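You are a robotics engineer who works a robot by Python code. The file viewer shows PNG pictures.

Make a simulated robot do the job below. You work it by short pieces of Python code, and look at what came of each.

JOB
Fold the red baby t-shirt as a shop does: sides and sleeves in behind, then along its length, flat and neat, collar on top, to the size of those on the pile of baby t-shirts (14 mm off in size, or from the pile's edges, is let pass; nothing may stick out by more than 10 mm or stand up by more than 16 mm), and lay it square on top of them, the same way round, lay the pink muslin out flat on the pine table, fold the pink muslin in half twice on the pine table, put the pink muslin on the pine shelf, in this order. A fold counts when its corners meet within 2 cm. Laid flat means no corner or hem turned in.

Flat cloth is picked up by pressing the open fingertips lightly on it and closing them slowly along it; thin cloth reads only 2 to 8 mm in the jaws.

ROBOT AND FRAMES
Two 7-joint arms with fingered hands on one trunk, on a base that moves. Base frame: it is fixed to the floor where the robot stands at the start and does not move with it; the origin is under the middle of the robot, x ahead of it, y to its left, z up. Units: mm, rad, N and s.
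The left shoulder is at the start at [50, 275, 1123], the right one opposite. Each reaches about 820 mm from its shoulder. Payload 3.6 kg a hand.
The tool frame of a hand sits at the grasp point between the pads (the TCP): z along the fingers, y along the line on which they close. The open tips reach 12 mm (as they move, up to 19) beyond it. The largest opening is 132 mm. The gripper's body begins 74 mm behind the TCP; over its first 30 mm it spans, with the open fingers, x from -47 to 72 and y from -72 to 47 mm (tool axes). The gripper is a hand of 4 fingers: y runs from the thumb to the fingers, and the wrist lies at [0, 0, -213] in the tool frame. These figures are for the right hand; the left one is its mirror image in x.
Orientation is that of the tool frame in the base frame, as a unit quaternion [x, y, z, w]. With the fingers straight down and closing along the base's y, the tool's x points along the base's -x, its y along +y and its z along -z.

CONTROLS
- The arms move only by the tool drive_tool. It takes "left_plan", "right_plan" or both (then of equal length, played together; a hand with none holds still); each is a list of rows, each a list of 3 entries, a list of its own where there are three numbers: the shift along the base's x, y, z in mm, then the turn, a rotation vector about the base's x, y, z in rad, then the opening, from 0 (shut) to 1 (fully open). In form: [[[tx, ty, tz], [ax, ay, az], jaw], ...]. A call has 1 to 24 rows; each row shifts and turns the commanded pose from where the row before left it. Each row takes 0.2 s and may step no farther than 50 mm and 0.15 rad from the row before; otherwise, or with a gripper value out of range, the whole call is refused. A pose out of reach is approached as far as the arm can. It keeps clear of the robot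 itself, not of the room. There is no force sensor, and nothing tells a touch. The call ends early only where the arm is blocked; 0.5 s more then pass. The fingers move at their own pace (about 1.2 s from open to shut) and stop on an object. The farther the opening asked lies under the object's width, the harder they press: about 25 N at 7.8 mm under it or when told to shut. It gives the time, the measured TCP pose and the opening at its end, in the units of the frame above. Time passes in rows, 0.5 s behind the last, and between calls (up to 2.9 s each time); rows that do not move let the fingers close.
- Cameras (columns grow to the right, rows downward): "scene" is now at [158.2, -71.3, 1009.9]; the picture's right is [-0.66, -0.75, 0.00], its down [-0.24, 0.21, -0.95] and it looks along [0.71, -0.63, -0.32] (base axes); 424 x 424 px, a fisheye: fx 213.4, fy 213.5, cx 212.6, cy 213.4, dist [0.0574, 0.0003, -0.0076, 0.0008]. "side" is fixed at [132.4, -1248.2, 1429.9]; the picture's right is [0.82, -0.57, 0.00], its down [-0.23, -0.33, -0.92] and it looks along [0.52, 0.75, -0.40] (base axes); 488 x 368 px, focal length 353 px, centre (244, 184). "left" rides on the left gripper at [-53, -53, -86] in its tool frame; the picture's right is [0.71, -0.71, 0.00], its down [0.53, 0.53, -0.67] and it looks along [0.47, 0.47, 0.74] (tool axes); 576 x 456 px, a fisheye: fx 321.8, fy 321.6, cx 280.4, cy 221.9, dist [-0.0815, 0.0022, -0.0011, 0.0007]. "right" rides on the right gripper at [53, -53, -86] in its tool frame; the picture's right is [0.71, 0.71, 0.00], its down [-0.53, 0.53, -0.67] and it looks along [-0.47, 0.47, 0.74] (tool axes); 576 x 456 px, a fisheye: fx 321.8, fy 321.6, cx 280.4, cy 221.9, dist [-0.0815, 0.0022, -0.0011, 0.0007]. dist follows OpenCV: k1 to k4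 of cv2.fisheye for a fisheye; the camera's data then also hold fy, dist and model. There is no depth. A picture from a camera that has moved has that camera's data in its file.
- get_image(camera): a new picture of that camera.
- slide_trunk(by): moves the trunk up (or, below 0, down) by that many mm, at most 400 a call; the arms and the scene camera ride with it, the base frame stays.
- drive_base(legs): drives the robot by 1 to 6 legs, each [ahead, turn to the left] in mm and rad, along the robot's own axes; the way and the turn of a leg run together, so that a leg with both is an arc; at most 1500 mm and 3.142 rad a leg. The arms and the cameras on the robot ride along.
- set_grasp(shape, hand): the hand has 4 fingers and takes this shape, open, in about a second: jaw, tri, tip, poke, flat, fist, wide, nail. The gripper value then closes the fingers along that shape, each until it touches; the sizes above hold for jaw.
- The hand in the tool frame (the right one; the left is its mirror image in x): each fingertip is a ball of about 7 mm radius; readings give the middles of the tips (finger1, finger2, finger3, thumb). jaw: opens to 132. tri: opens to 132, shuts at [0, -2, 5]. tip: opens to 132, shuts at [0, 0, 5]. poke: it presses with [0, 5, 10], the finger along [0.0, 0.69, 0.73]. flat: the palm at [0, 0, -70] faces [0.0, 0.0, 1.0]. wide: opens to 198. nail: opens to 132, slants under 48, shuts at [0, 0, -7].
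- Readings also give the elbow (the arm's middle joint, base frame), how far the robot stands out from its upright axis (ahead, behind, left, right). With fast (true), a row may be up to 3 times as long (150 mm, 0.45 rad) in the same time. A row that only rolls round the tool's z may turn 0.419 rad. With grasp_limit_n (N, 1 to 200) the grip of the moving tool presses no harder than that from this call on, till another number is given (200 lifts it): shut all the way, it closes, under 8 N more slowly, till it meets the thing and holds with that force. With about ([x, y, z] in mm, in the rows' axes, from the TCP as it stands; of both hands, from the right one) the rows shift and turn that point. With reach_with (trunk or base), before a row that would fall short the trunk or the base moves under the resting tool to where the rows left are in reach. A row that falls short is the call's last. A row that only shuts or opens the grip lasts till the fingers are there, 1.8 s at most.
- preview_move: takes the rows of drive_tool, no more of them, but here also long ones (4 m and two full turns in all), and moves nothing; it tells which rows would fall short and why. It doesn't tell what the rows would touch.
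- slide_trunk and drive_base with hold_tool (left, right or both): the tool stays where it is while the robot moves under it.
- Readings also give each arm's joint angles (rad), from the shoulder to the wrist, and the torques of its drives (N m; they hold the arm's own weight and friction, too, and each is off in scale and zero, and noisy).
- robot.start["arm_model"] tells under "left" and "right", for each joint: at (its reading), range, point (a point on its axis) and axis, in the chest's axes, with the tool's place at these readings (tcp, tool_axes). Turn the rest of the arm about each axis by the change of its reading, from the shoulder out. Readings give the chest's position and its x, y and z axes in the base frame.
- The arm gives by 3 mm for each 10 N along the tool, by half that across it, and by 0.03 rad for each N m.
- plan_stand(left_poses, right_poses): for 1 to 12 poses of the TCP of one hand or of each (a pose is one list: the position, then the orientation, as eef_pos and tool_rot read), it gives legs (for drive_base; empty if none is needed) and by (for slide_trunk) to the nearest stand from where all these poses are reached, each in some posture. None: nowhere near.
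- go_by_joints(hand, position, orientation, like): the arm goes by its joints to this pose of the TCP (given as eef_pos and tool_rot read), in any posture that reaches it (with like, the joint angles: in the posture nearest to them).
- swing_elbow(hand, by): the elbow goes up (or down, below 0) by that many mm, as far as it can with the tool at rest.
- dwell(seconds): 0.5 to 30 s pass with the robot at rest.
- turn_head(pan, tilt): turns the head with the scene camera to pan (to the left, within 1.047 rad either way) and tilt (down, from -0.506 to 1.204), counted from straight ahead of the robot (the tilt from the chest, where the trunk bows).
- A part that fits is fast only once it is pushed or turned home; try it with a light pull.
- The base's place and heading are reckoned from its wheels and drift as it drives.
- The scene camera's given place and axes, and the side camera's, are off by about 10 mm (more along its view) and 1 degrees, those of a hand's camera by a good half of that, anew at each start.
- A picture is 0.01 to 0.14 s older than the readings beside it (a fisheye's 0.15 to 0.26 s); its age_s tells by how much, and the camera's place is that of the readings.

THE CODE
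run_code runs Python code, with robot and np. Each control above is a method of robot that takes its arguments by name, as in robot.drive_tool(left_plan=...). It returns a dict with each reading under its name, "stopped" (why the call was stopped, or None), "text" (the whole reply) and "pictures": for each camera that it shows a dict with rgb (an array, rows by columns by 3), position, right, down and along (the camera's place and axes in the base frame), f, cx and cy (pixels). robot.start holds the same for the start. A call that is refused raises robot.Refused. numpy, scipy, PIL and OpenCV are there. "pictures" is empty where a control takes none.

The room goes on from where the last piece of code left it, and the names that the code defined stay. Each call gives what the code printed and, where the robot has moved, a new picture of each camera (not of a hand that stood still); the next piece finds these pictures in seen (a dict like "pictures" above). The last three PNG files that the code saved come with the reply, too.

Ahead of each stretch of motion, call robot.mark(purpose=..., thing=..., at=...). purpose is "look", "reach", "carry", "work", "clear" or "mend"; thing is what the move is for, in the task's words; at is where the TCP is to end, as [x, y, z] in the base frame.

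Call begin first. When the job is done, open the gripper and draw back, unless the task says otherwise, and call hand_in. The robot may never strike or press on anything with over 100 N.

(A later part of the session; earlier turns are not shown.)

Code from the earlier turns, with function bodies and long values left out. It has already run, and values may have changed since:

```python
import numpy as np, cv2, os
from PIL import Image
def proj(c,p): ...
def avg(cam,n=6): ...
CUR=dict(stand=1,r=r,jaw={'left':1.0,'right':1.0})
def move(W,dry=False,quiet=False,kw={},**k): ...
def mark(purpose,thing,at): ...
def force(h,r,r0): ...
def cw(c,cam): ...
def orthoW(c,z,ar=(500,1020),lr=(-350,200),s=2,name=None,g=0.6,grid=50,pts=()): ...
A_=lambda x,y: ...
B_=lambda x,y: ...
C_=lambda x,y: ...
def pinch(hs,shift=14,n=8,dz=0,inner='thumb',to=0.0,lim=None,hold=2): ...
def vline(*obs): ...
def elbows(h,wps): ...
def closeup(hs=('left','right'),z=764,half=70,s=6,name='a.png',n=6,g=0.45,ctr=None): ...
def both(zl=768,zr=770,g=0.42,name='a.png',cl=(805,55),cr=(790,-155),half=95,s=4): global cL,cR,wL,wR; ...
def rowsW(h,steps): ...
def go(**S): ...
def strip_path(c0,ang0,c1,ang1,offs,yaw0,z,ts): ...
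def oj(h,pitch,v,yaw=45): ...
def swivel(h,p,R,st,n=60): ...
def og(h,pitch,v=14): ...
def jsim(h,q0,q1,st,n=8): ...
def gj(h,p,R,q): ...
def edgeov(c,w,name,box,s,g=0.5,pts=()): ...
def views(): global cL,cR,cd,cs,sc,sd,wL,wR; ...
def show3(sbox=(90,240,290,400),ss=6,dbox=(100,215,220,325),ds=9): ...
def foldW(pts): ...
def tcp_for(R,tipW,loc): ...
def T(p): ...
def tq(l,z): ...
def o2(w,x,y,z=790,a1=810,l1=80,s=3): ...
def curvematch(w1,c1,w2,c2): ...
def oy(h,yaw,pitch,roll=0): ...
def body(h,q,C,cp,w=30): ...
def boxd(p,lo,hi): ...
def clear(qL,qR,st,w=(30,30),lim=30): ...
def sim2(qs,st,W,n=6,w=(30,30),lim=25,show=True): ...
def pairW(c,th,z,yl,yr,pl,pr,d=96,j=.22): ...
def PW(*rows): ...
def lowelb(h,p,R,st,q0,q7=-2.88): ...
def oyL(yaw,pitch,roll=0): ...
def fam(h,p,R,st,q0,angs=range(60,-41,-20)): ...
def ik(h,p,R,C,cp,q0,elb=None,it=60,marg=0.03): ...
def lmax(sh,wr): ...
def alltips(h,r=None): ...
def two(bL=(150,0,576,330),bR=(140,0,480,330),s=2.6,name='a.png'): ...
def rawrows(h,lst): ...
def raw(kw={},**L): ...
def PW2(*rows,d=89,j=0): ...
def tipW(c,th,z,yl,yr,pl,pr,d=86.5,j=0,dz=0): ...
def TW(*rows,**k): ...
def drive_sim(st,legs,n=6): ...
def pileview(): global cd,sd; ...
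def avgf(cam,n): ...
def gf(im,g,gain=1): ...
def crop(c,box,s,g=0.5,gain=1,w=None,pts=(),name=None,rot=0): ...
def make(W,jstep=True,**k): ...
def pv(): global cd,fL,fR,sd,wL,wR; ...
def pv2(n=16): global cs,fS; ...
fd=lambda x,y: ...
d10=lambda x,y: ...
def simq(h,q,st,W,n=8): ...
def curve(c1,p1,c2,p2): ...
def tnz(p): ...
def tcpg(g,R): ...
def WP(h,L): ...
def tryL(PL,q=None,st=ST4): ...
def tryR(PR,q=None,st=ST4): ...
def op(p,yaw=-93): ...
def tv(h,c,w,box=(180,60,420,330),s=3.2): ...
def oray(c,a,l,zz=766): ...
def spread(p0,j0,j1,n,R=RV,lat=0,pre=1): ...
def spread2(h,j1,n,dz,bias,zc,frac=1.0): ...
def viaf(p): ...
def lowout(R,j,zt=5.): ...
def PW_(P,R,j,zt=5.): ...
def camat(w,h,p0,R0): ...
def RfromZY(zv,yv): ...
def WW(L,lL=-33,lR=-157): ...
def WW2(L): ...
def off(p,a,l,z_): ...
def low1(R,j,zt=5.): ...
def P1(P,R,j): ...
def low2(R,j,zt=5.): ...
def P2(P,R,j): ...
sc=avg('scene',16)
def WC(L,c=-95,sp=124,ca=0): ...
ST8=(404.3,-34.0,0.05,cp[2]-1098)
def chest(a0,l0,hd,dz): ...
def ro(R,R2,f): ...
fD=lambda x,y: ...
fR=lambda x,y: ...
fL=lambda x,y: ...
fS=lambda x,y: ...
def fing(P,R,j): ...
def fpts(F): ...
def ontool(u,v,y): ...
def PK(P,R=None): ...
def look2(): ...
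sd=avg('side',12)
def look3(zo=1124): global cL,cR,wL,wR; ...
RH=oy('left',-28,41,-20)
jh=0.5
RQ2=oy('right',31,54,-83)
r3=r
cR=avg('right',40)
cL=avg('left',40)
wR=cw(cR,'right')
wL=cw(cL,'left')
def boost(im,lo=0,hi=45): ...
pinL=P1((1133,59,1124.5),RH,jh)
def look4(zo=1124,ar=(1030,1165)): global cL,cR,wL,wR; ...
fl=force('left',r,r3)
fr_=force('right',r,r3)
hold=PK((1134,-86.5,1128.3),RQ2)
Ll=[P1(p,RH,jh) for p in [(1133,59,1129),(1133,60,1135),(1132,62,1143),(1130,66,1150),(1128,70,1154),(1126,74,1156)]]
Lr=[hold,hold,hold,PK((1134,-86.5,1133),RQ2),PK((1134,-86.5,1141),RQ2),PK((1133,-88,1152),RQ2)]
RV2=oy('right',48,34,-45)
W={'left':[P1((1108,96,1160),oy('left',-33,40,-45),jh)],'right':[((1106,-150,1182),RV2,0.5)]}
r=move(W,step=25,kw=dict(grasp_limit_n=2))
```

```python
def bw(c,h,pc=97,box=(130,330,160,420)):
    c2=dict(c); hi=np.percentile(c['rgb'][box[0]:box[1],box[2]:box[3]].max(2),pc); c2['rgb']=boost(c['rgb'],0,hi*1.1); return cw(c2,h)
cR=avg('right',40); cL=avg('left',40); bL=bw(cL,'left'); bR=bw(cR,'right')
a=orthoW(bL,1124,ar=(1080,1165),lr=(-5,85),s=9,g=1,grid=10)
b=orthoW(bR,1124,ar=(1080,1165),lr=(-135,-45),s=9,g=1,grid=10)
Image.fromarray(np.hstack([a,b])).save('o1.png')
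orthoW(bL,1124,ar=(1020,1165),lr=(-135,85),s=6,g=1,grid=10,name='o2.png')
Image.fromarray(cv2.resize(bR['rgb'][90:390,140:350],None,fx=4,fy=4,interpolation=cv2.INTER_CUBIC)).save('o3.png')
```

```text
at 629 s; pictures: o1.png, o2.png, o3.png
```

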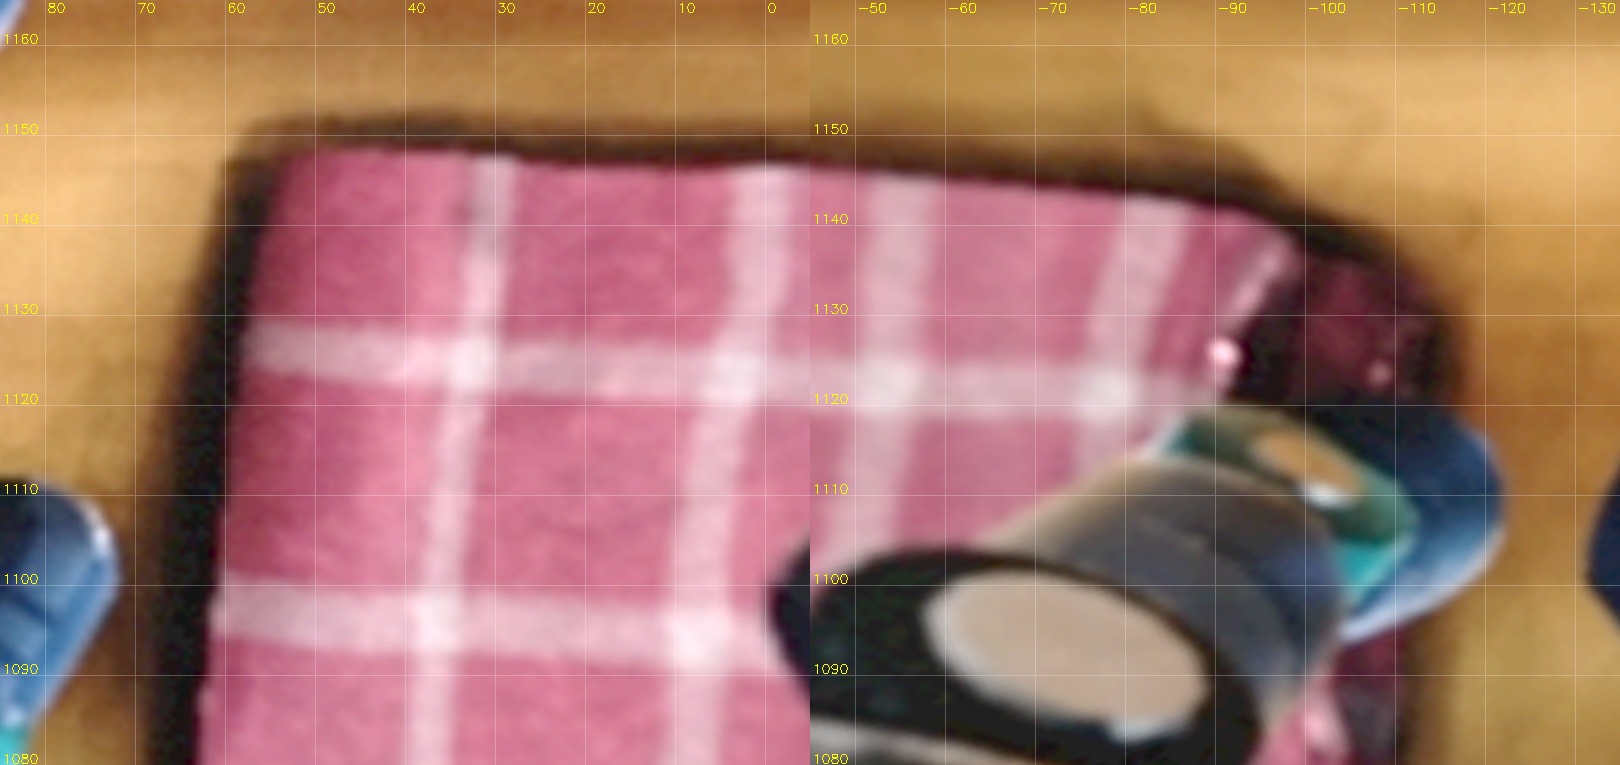

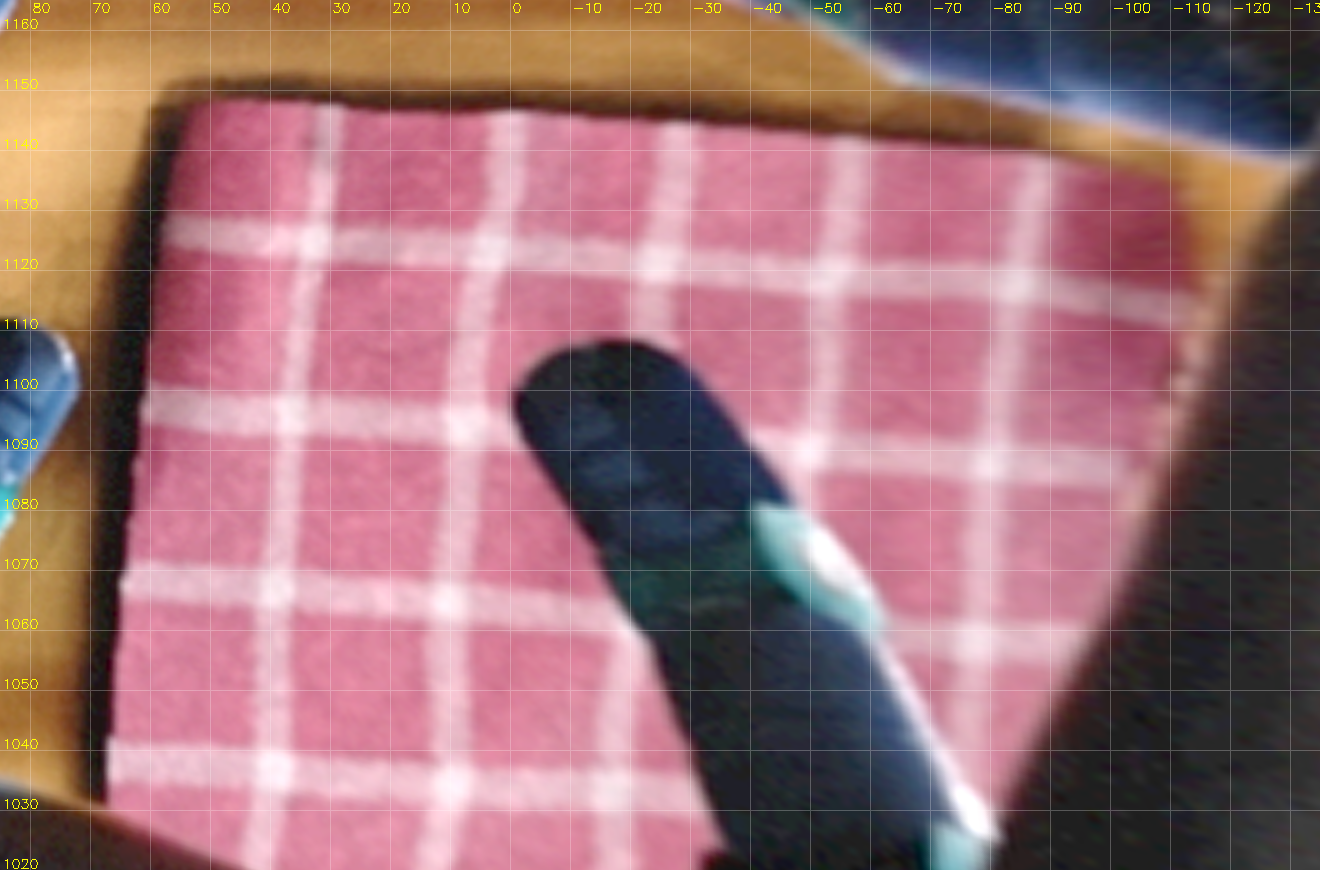

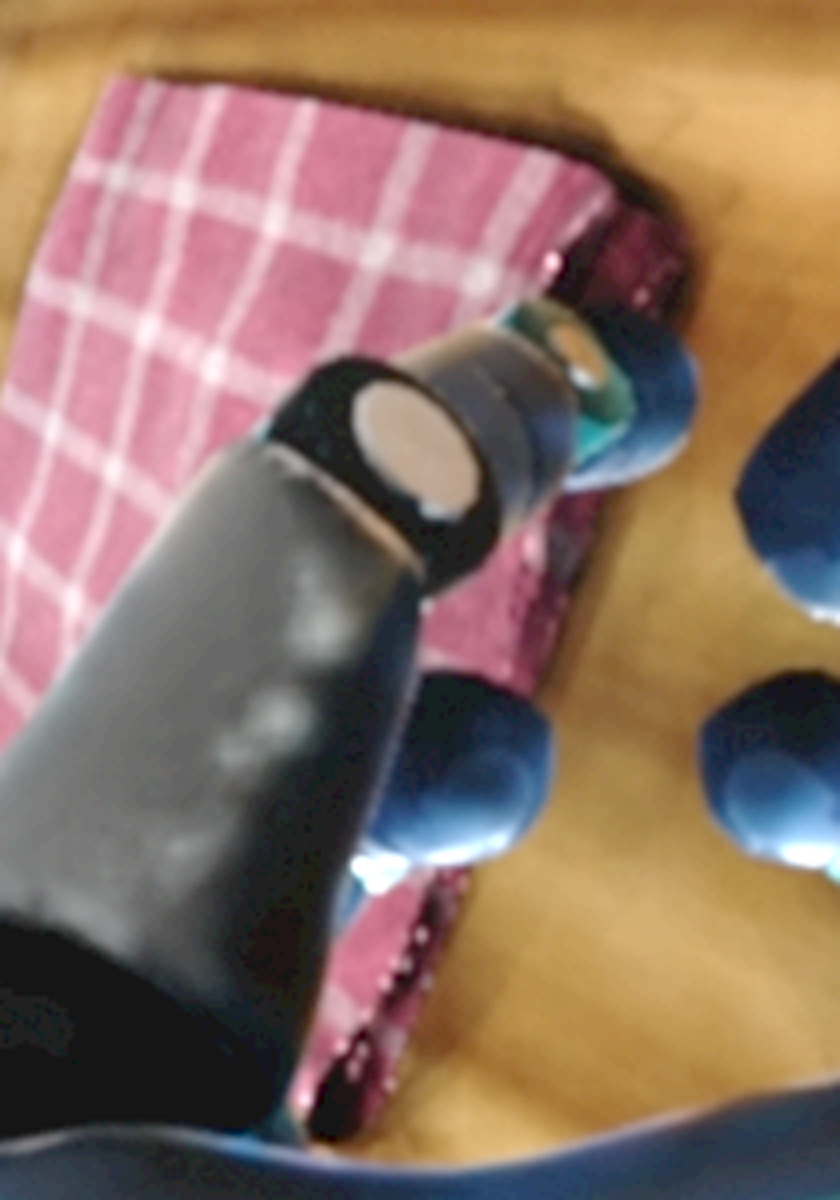

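```python
RLh=oy('left',-25,35,-30); RRh=oy('right',35,32,-55)
W={'left':[((1085,100,1222),oy('left',-31,39,-42),0.5),((990,130,1245),oy('left',-28,37,-36),1.0),((885,160,1250),RLh,1.0)],
   'right':[((1068,-165,1212),oy('right',45,34,-47),0.5),((985,-195,1240),oy('right',40,33,-51),0.5),((885,-225,1250),RRh,0.5)]}
qs={h:np.array(CUR['r'][h+'_joint angles']) for h in ('left','right')}
q2=sim2(qs,ST8,W,n=4,lim=40)
```

```text
l [1085.  100. 1222.] err 0 elb [ 686.  181. 1221.] wr [ 942.  186. 1357.] [ 0.97 -0.15  0.34  1.28  0.18 -1.38  2.6 ]
r [1068. -165. 1212.] err 0 elb [ 713. -463. 1288.] wr [ 942. -291. 1332.] [ 0.96  0.78 -0.74  1.46 -1.91  0.78 -0.1 ]
      {'Rfing-shelf': 32}
l [ 990.  130. 1245.] err 0 elb [ 639.  176. 1167.] wr [ 839.  211. 1374.] [ 0.74 -0.2   0.25  1.83  0.16 -1.66  2.56]
r [ 985. -195. 1240.] err 0 elb [ 665. -528. 1295.] wr [ 847. -311. 1357.] [ 0.81  1.   -0.67  1.93 -2.13  0.86  0.25]
      {}
l [ 885.  160. 1250.] err 0 elb [ 586.  177. 1126.] wr [ 726.  235. 1373.] [ 0.51 -0.23  0.18  2.29  0.17 -1.87  2.5 ]
r [ 885. -225. 1250.] err 0 elb [ 600. -579. 1307.] wr [ 736. -330. 1364.] [ 0.59  1.21 -0.53  2.36 -2.32  0.94  0.53]
      {}
at 629 s; pictures: none, as the robot has not moved
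```

```python
W['left'][1]=((995,130,1243),oy('left',-27,32,-37),1.0); W['left'][2]=((900,160,1250),oy('left',-22,24,-32),1.0)
W['right'][1]=((990,-195,1240),oy('right',36,31,-51),0.5); W['right'][2]=((900,-225,1250),oy('right',28,28,-55),0.5)
move(W,dry=True,step=42)
mark('clear','pink muslin',W['left'][-1][0])
r=move(W,step=42)
r=robot.set_grasp(shape='jaw',hand='right'); CUR['r']=r; print(r['stopped'],r['right_shape'],r['right_gripper_width'],r['left_gripper_width'])
views()
a=crop(sc,(110,105,230,165),11,g=0.6); b=crop(sd,(285,115,405,175),11,g=0.5)
Image.fromarray(np.vstack([a,b])).save('a.png')
a=crop(sc,(85,200,175,285),9,g=0.55); b=crop(sd,(275,180,365,265),9,g=0.5)
Image.fromarray(np.hstack([a,b])).save('b.png')
```

```text
rows 8
every row is in reach
left fingertips at the last pose, as now bent (base frame): [[872.0, -363.0, 1256.0], [836.0, -363.0, 1212.0], [803.0, -401.0, 1239.0], [839.0, -400.0, 1282.0]]
right fingertips at the last pose, as now bent (base frame): [[591.0, -712.0, 1265.0], [583.0, -695.0, 1246.0], [593.0, -674.0, 1259.0], [620.0, -696.0, 1247.0]]
t 631.1 stopped None
left tcp [ 899.6  159.6 1250.3] z [ 0.85 -0.34 -0.41] y [-0.29  0.36 -0.89] w 131.1 elb [ 553.  200. 1104.] q [ 0.38 -0.15  0.09  2.28  0.25 -1.55  2.62]
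    tips [[-0.2, 72.6, 5.0], [0.7, -72.8, 5.0]] tq [ 8.48 -1.03 -0.56  2.45  0.19  0.46  0.  ]
right tcp [ 900.5 -225.4 1249.7] z [ 0.78  0.41 -0.47] y [-0.33 -0.37 -0.87] w 0.0 elb [ 609. -562. 1271.] q [ 0.57  1.07 -0.52  2.35 -2.53  1.06  0.63]
    tips [[0.0, 18.7, -27.9], [0.3, 0.5, 4.7]] tq [ 9.03  6.06  5.75  1.07 -0.25 -0.22 -0.08]
None jaw 129.9 131.1
at 632 s; pictures: scene, right, left, side, a.png, b.png
```

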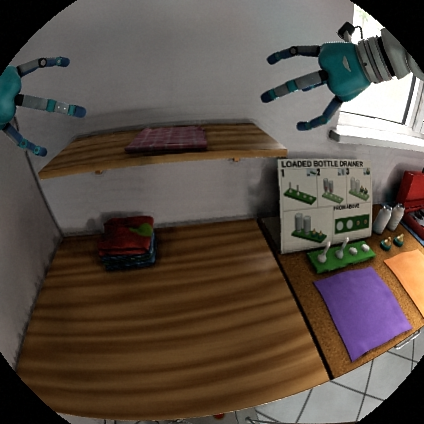

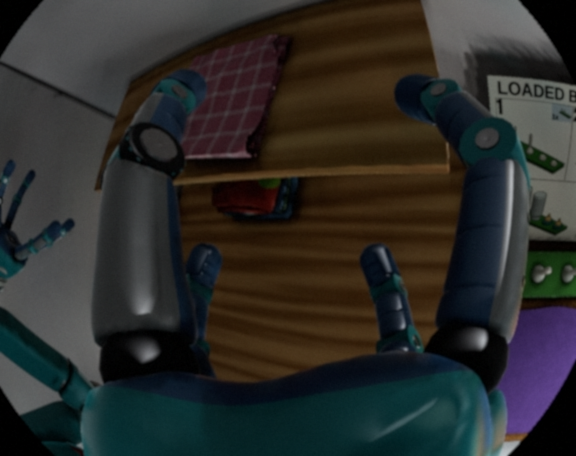

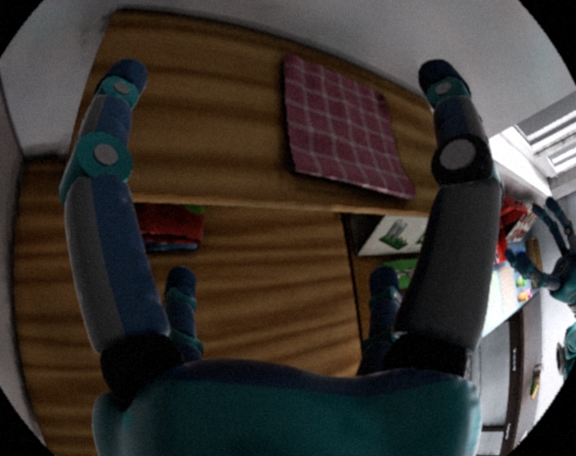

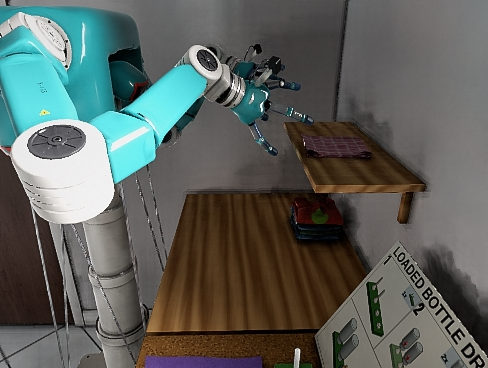

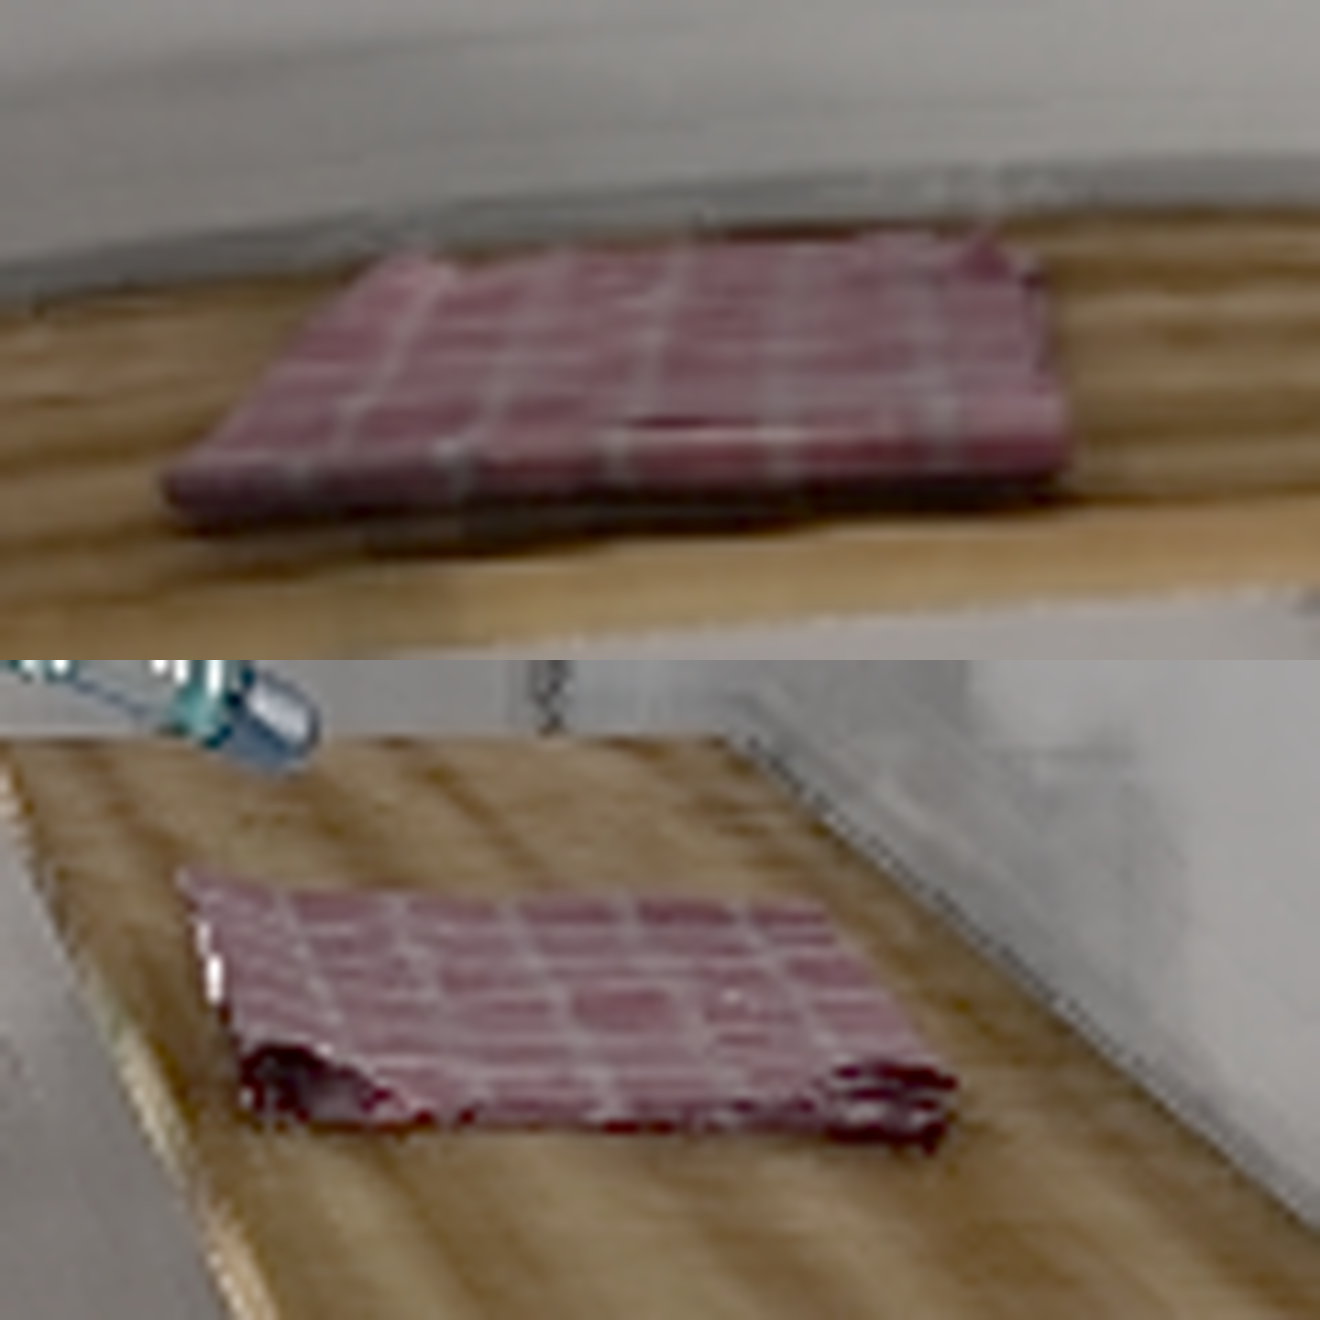

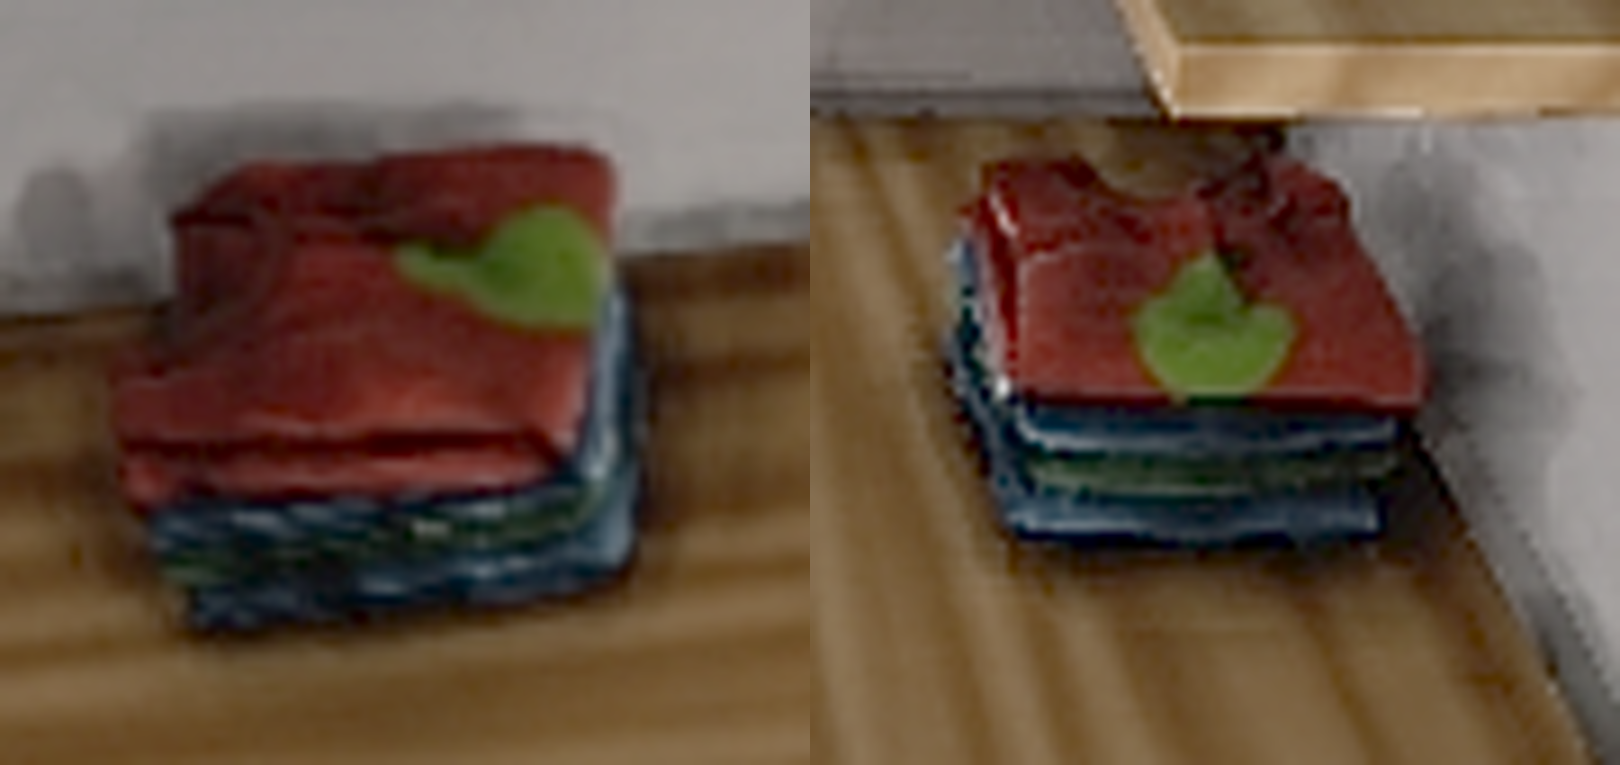

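```python
cR=avg('right',40); cL=avg('left',40); sd=avg('side',24); sc=avg('scene',24); wR=cw(cR,'right'); wL=cw(cL,'left'); cd=cw(sd,'side'); cs=cw(sc,'scene')
print(cd['position'],wR['position'],wL['position'])
P=[(1137,-102,1129.2),(1136,-107,1121),(1129.7,-110.7,1119)]
for nm,w in (('side',cd),('right',wR),('left',wL),('scene',cs)): print(nm,[proj(w,np.array(p,float)).round(1).tolist() for p in P])
a=crop(cR,(250,20,310,80),14,g=0.45); b=crop(sd,(352,143,382,173),28,g=0.5)
Image.fromarray(np.hstack([a,b])).save('a.png')
a=crop(cR,(250,20,310,80),14,g=0.45,w=wR,pts=P); b=crop(sd,(352,143,382,173),28,g=0.5,w=cd,pts=P)
Image.fromarray(np.hstack([a,b])).save('b.png')
crop(cL,(265,40,425,210),7,g=0.5,name='c.png')
```

```text
[ 794.18 -943.31 1416.23] [ 871.01 -278.74 1343.4 ] [ 860.56  217.75 1344.5 ]
side [[373.2, 152.5], [373.0, 156.3], [370.9, 157.5]]
right [[277.6, 35.6], [284.7, 39.2], [287.5, 43.0]]
left [[379.4, 92.8], [378.3, 97.2], [380.4, 101.9]]
scene [[199.6, 125.5], [201.6, 128.4], [203.2, 129.7]]
at 632 s; pictures: a.png, b.png, c.png
```

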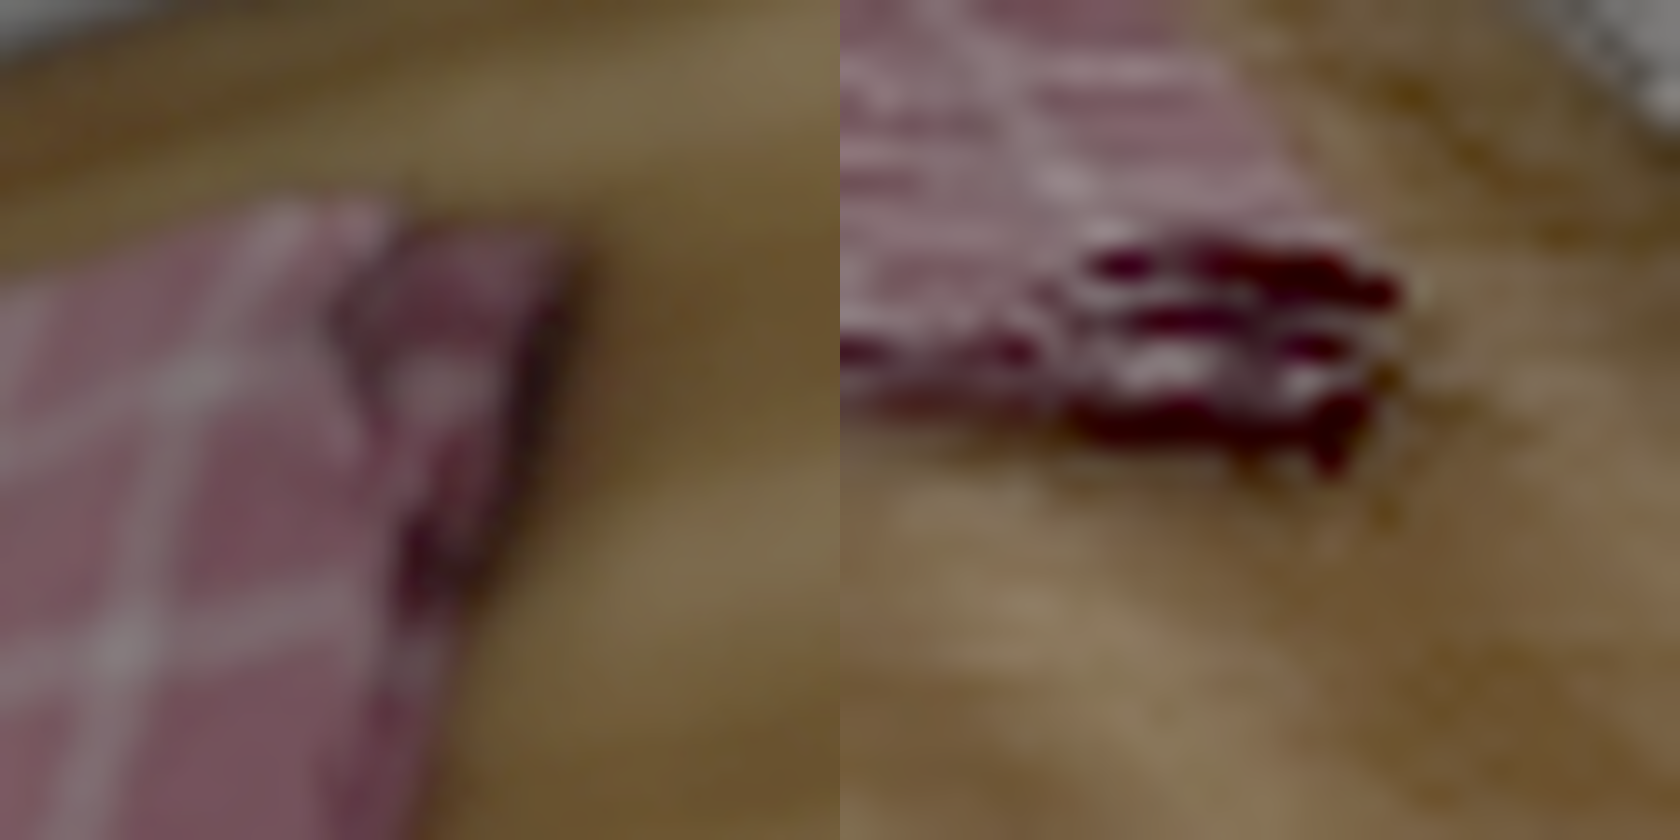

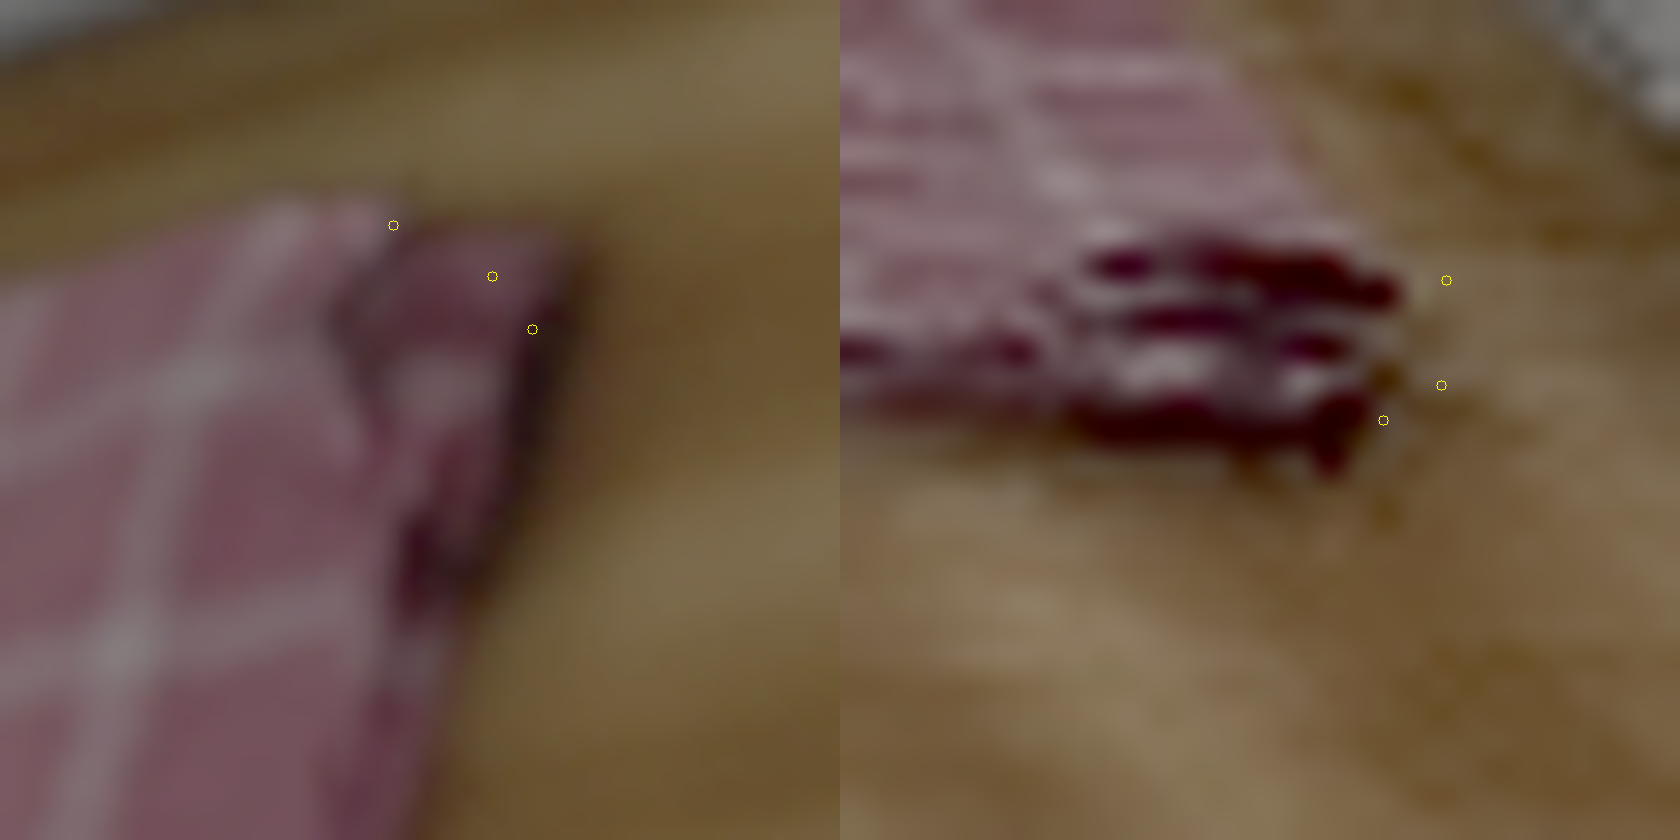

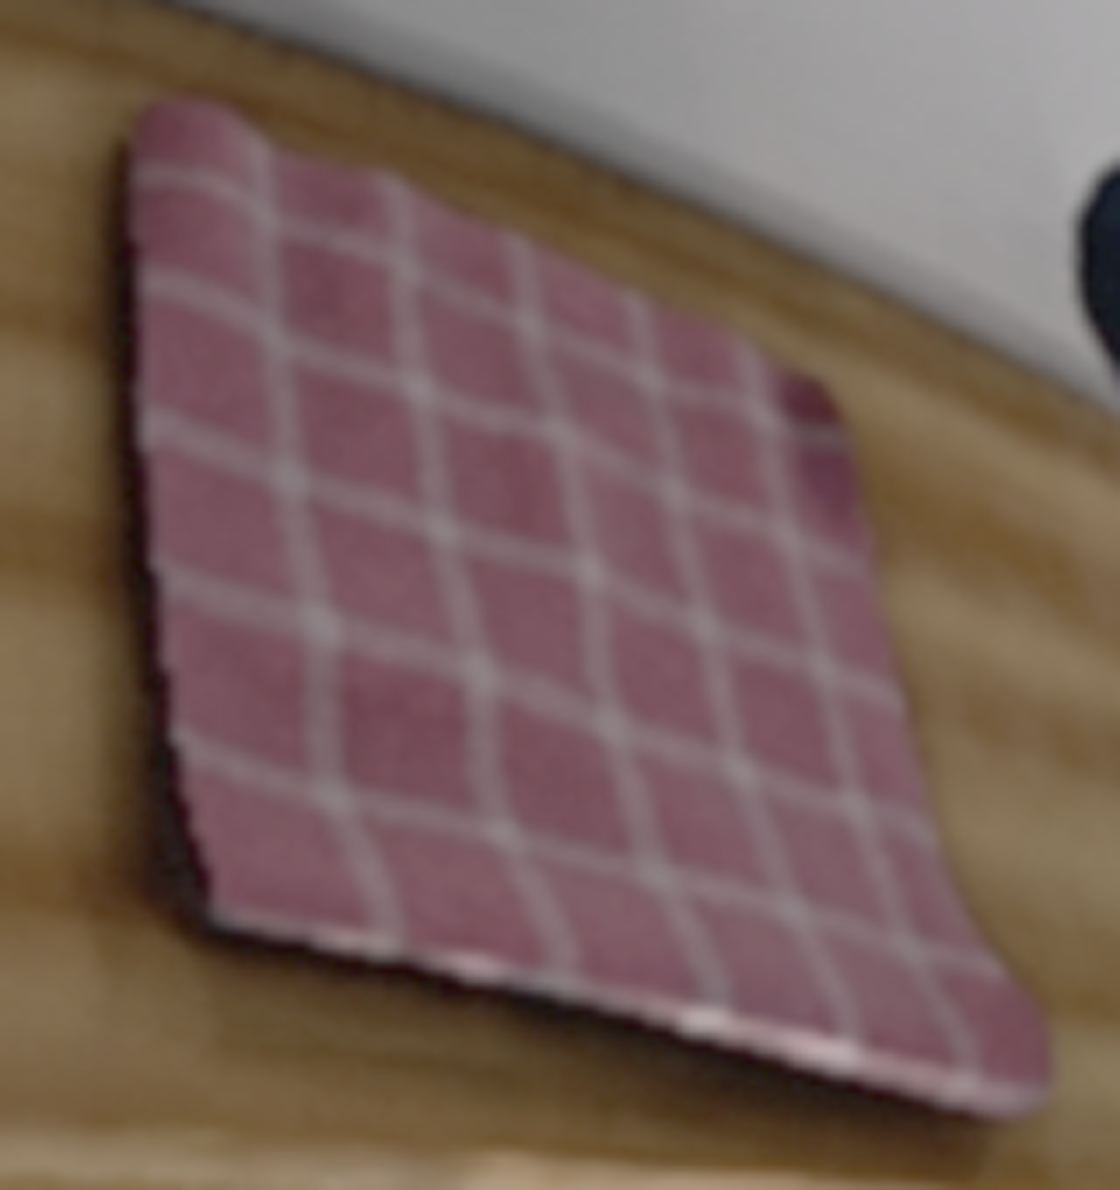

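```python
from scipy.optimize import least_squares
def pxo(w,a,l): return proj(w,np.array([a,l,1124.]))
res=[]
for lowo in ((1130,-114),(1133,-112),(1136,-109)):
    obs4=[(wR,(277.7,34.1)),(bR,pxo(bR,1138.5,-98)),(cd,(371.5,152.7))]
    obs3=[(wR,(289.9,36.6)),(bR,pxo(bR,*lowo)),(cd,(369.5,156.8))]
    p4=least_squares(lambda p:np.concatenate([proj(w,p)-np.array(u) for w,u in obs4]),[1137,-102,1129.]).x
    f=lambda d:np.concatenate([(proj(w,p4+d)-proj(w,p4))-(np.array(u3)-np.array(u4)) for (w,u4),(_,u3) in zip(obs4,obs3)])
    s=least_squares(f,[0,0,0.]); print(lowo,p4.round(1),s.x.round(1),'dist %.1f'%np.linalg.norm(s.x),s.fun.round(1))
```

```text
(1130, -114) [1137.1 -103.  1130.5] [ -7.6 -13.7  -3.2] dist 16.0 [-1.5  0.6  0.8  0.1  0.7 -1.1]
(1133, -112) [1137.1 -103.  1130.5] [ -4.5 -10.8  -5.1] dist 12.8 [-2.5  0.4  1.2  0.4  1.4 -0.8]
(1136, -109) [1137.1 -103.  1130.5] [-1.4 -7.2 -6.8] dist 10.0 [-4.1  0.2  1.9  0.7  2.1 -0.6]
at 632 s; pictures: none, as the robot has not moved
```

Request:
hand_in()

```text
Handed in.
```

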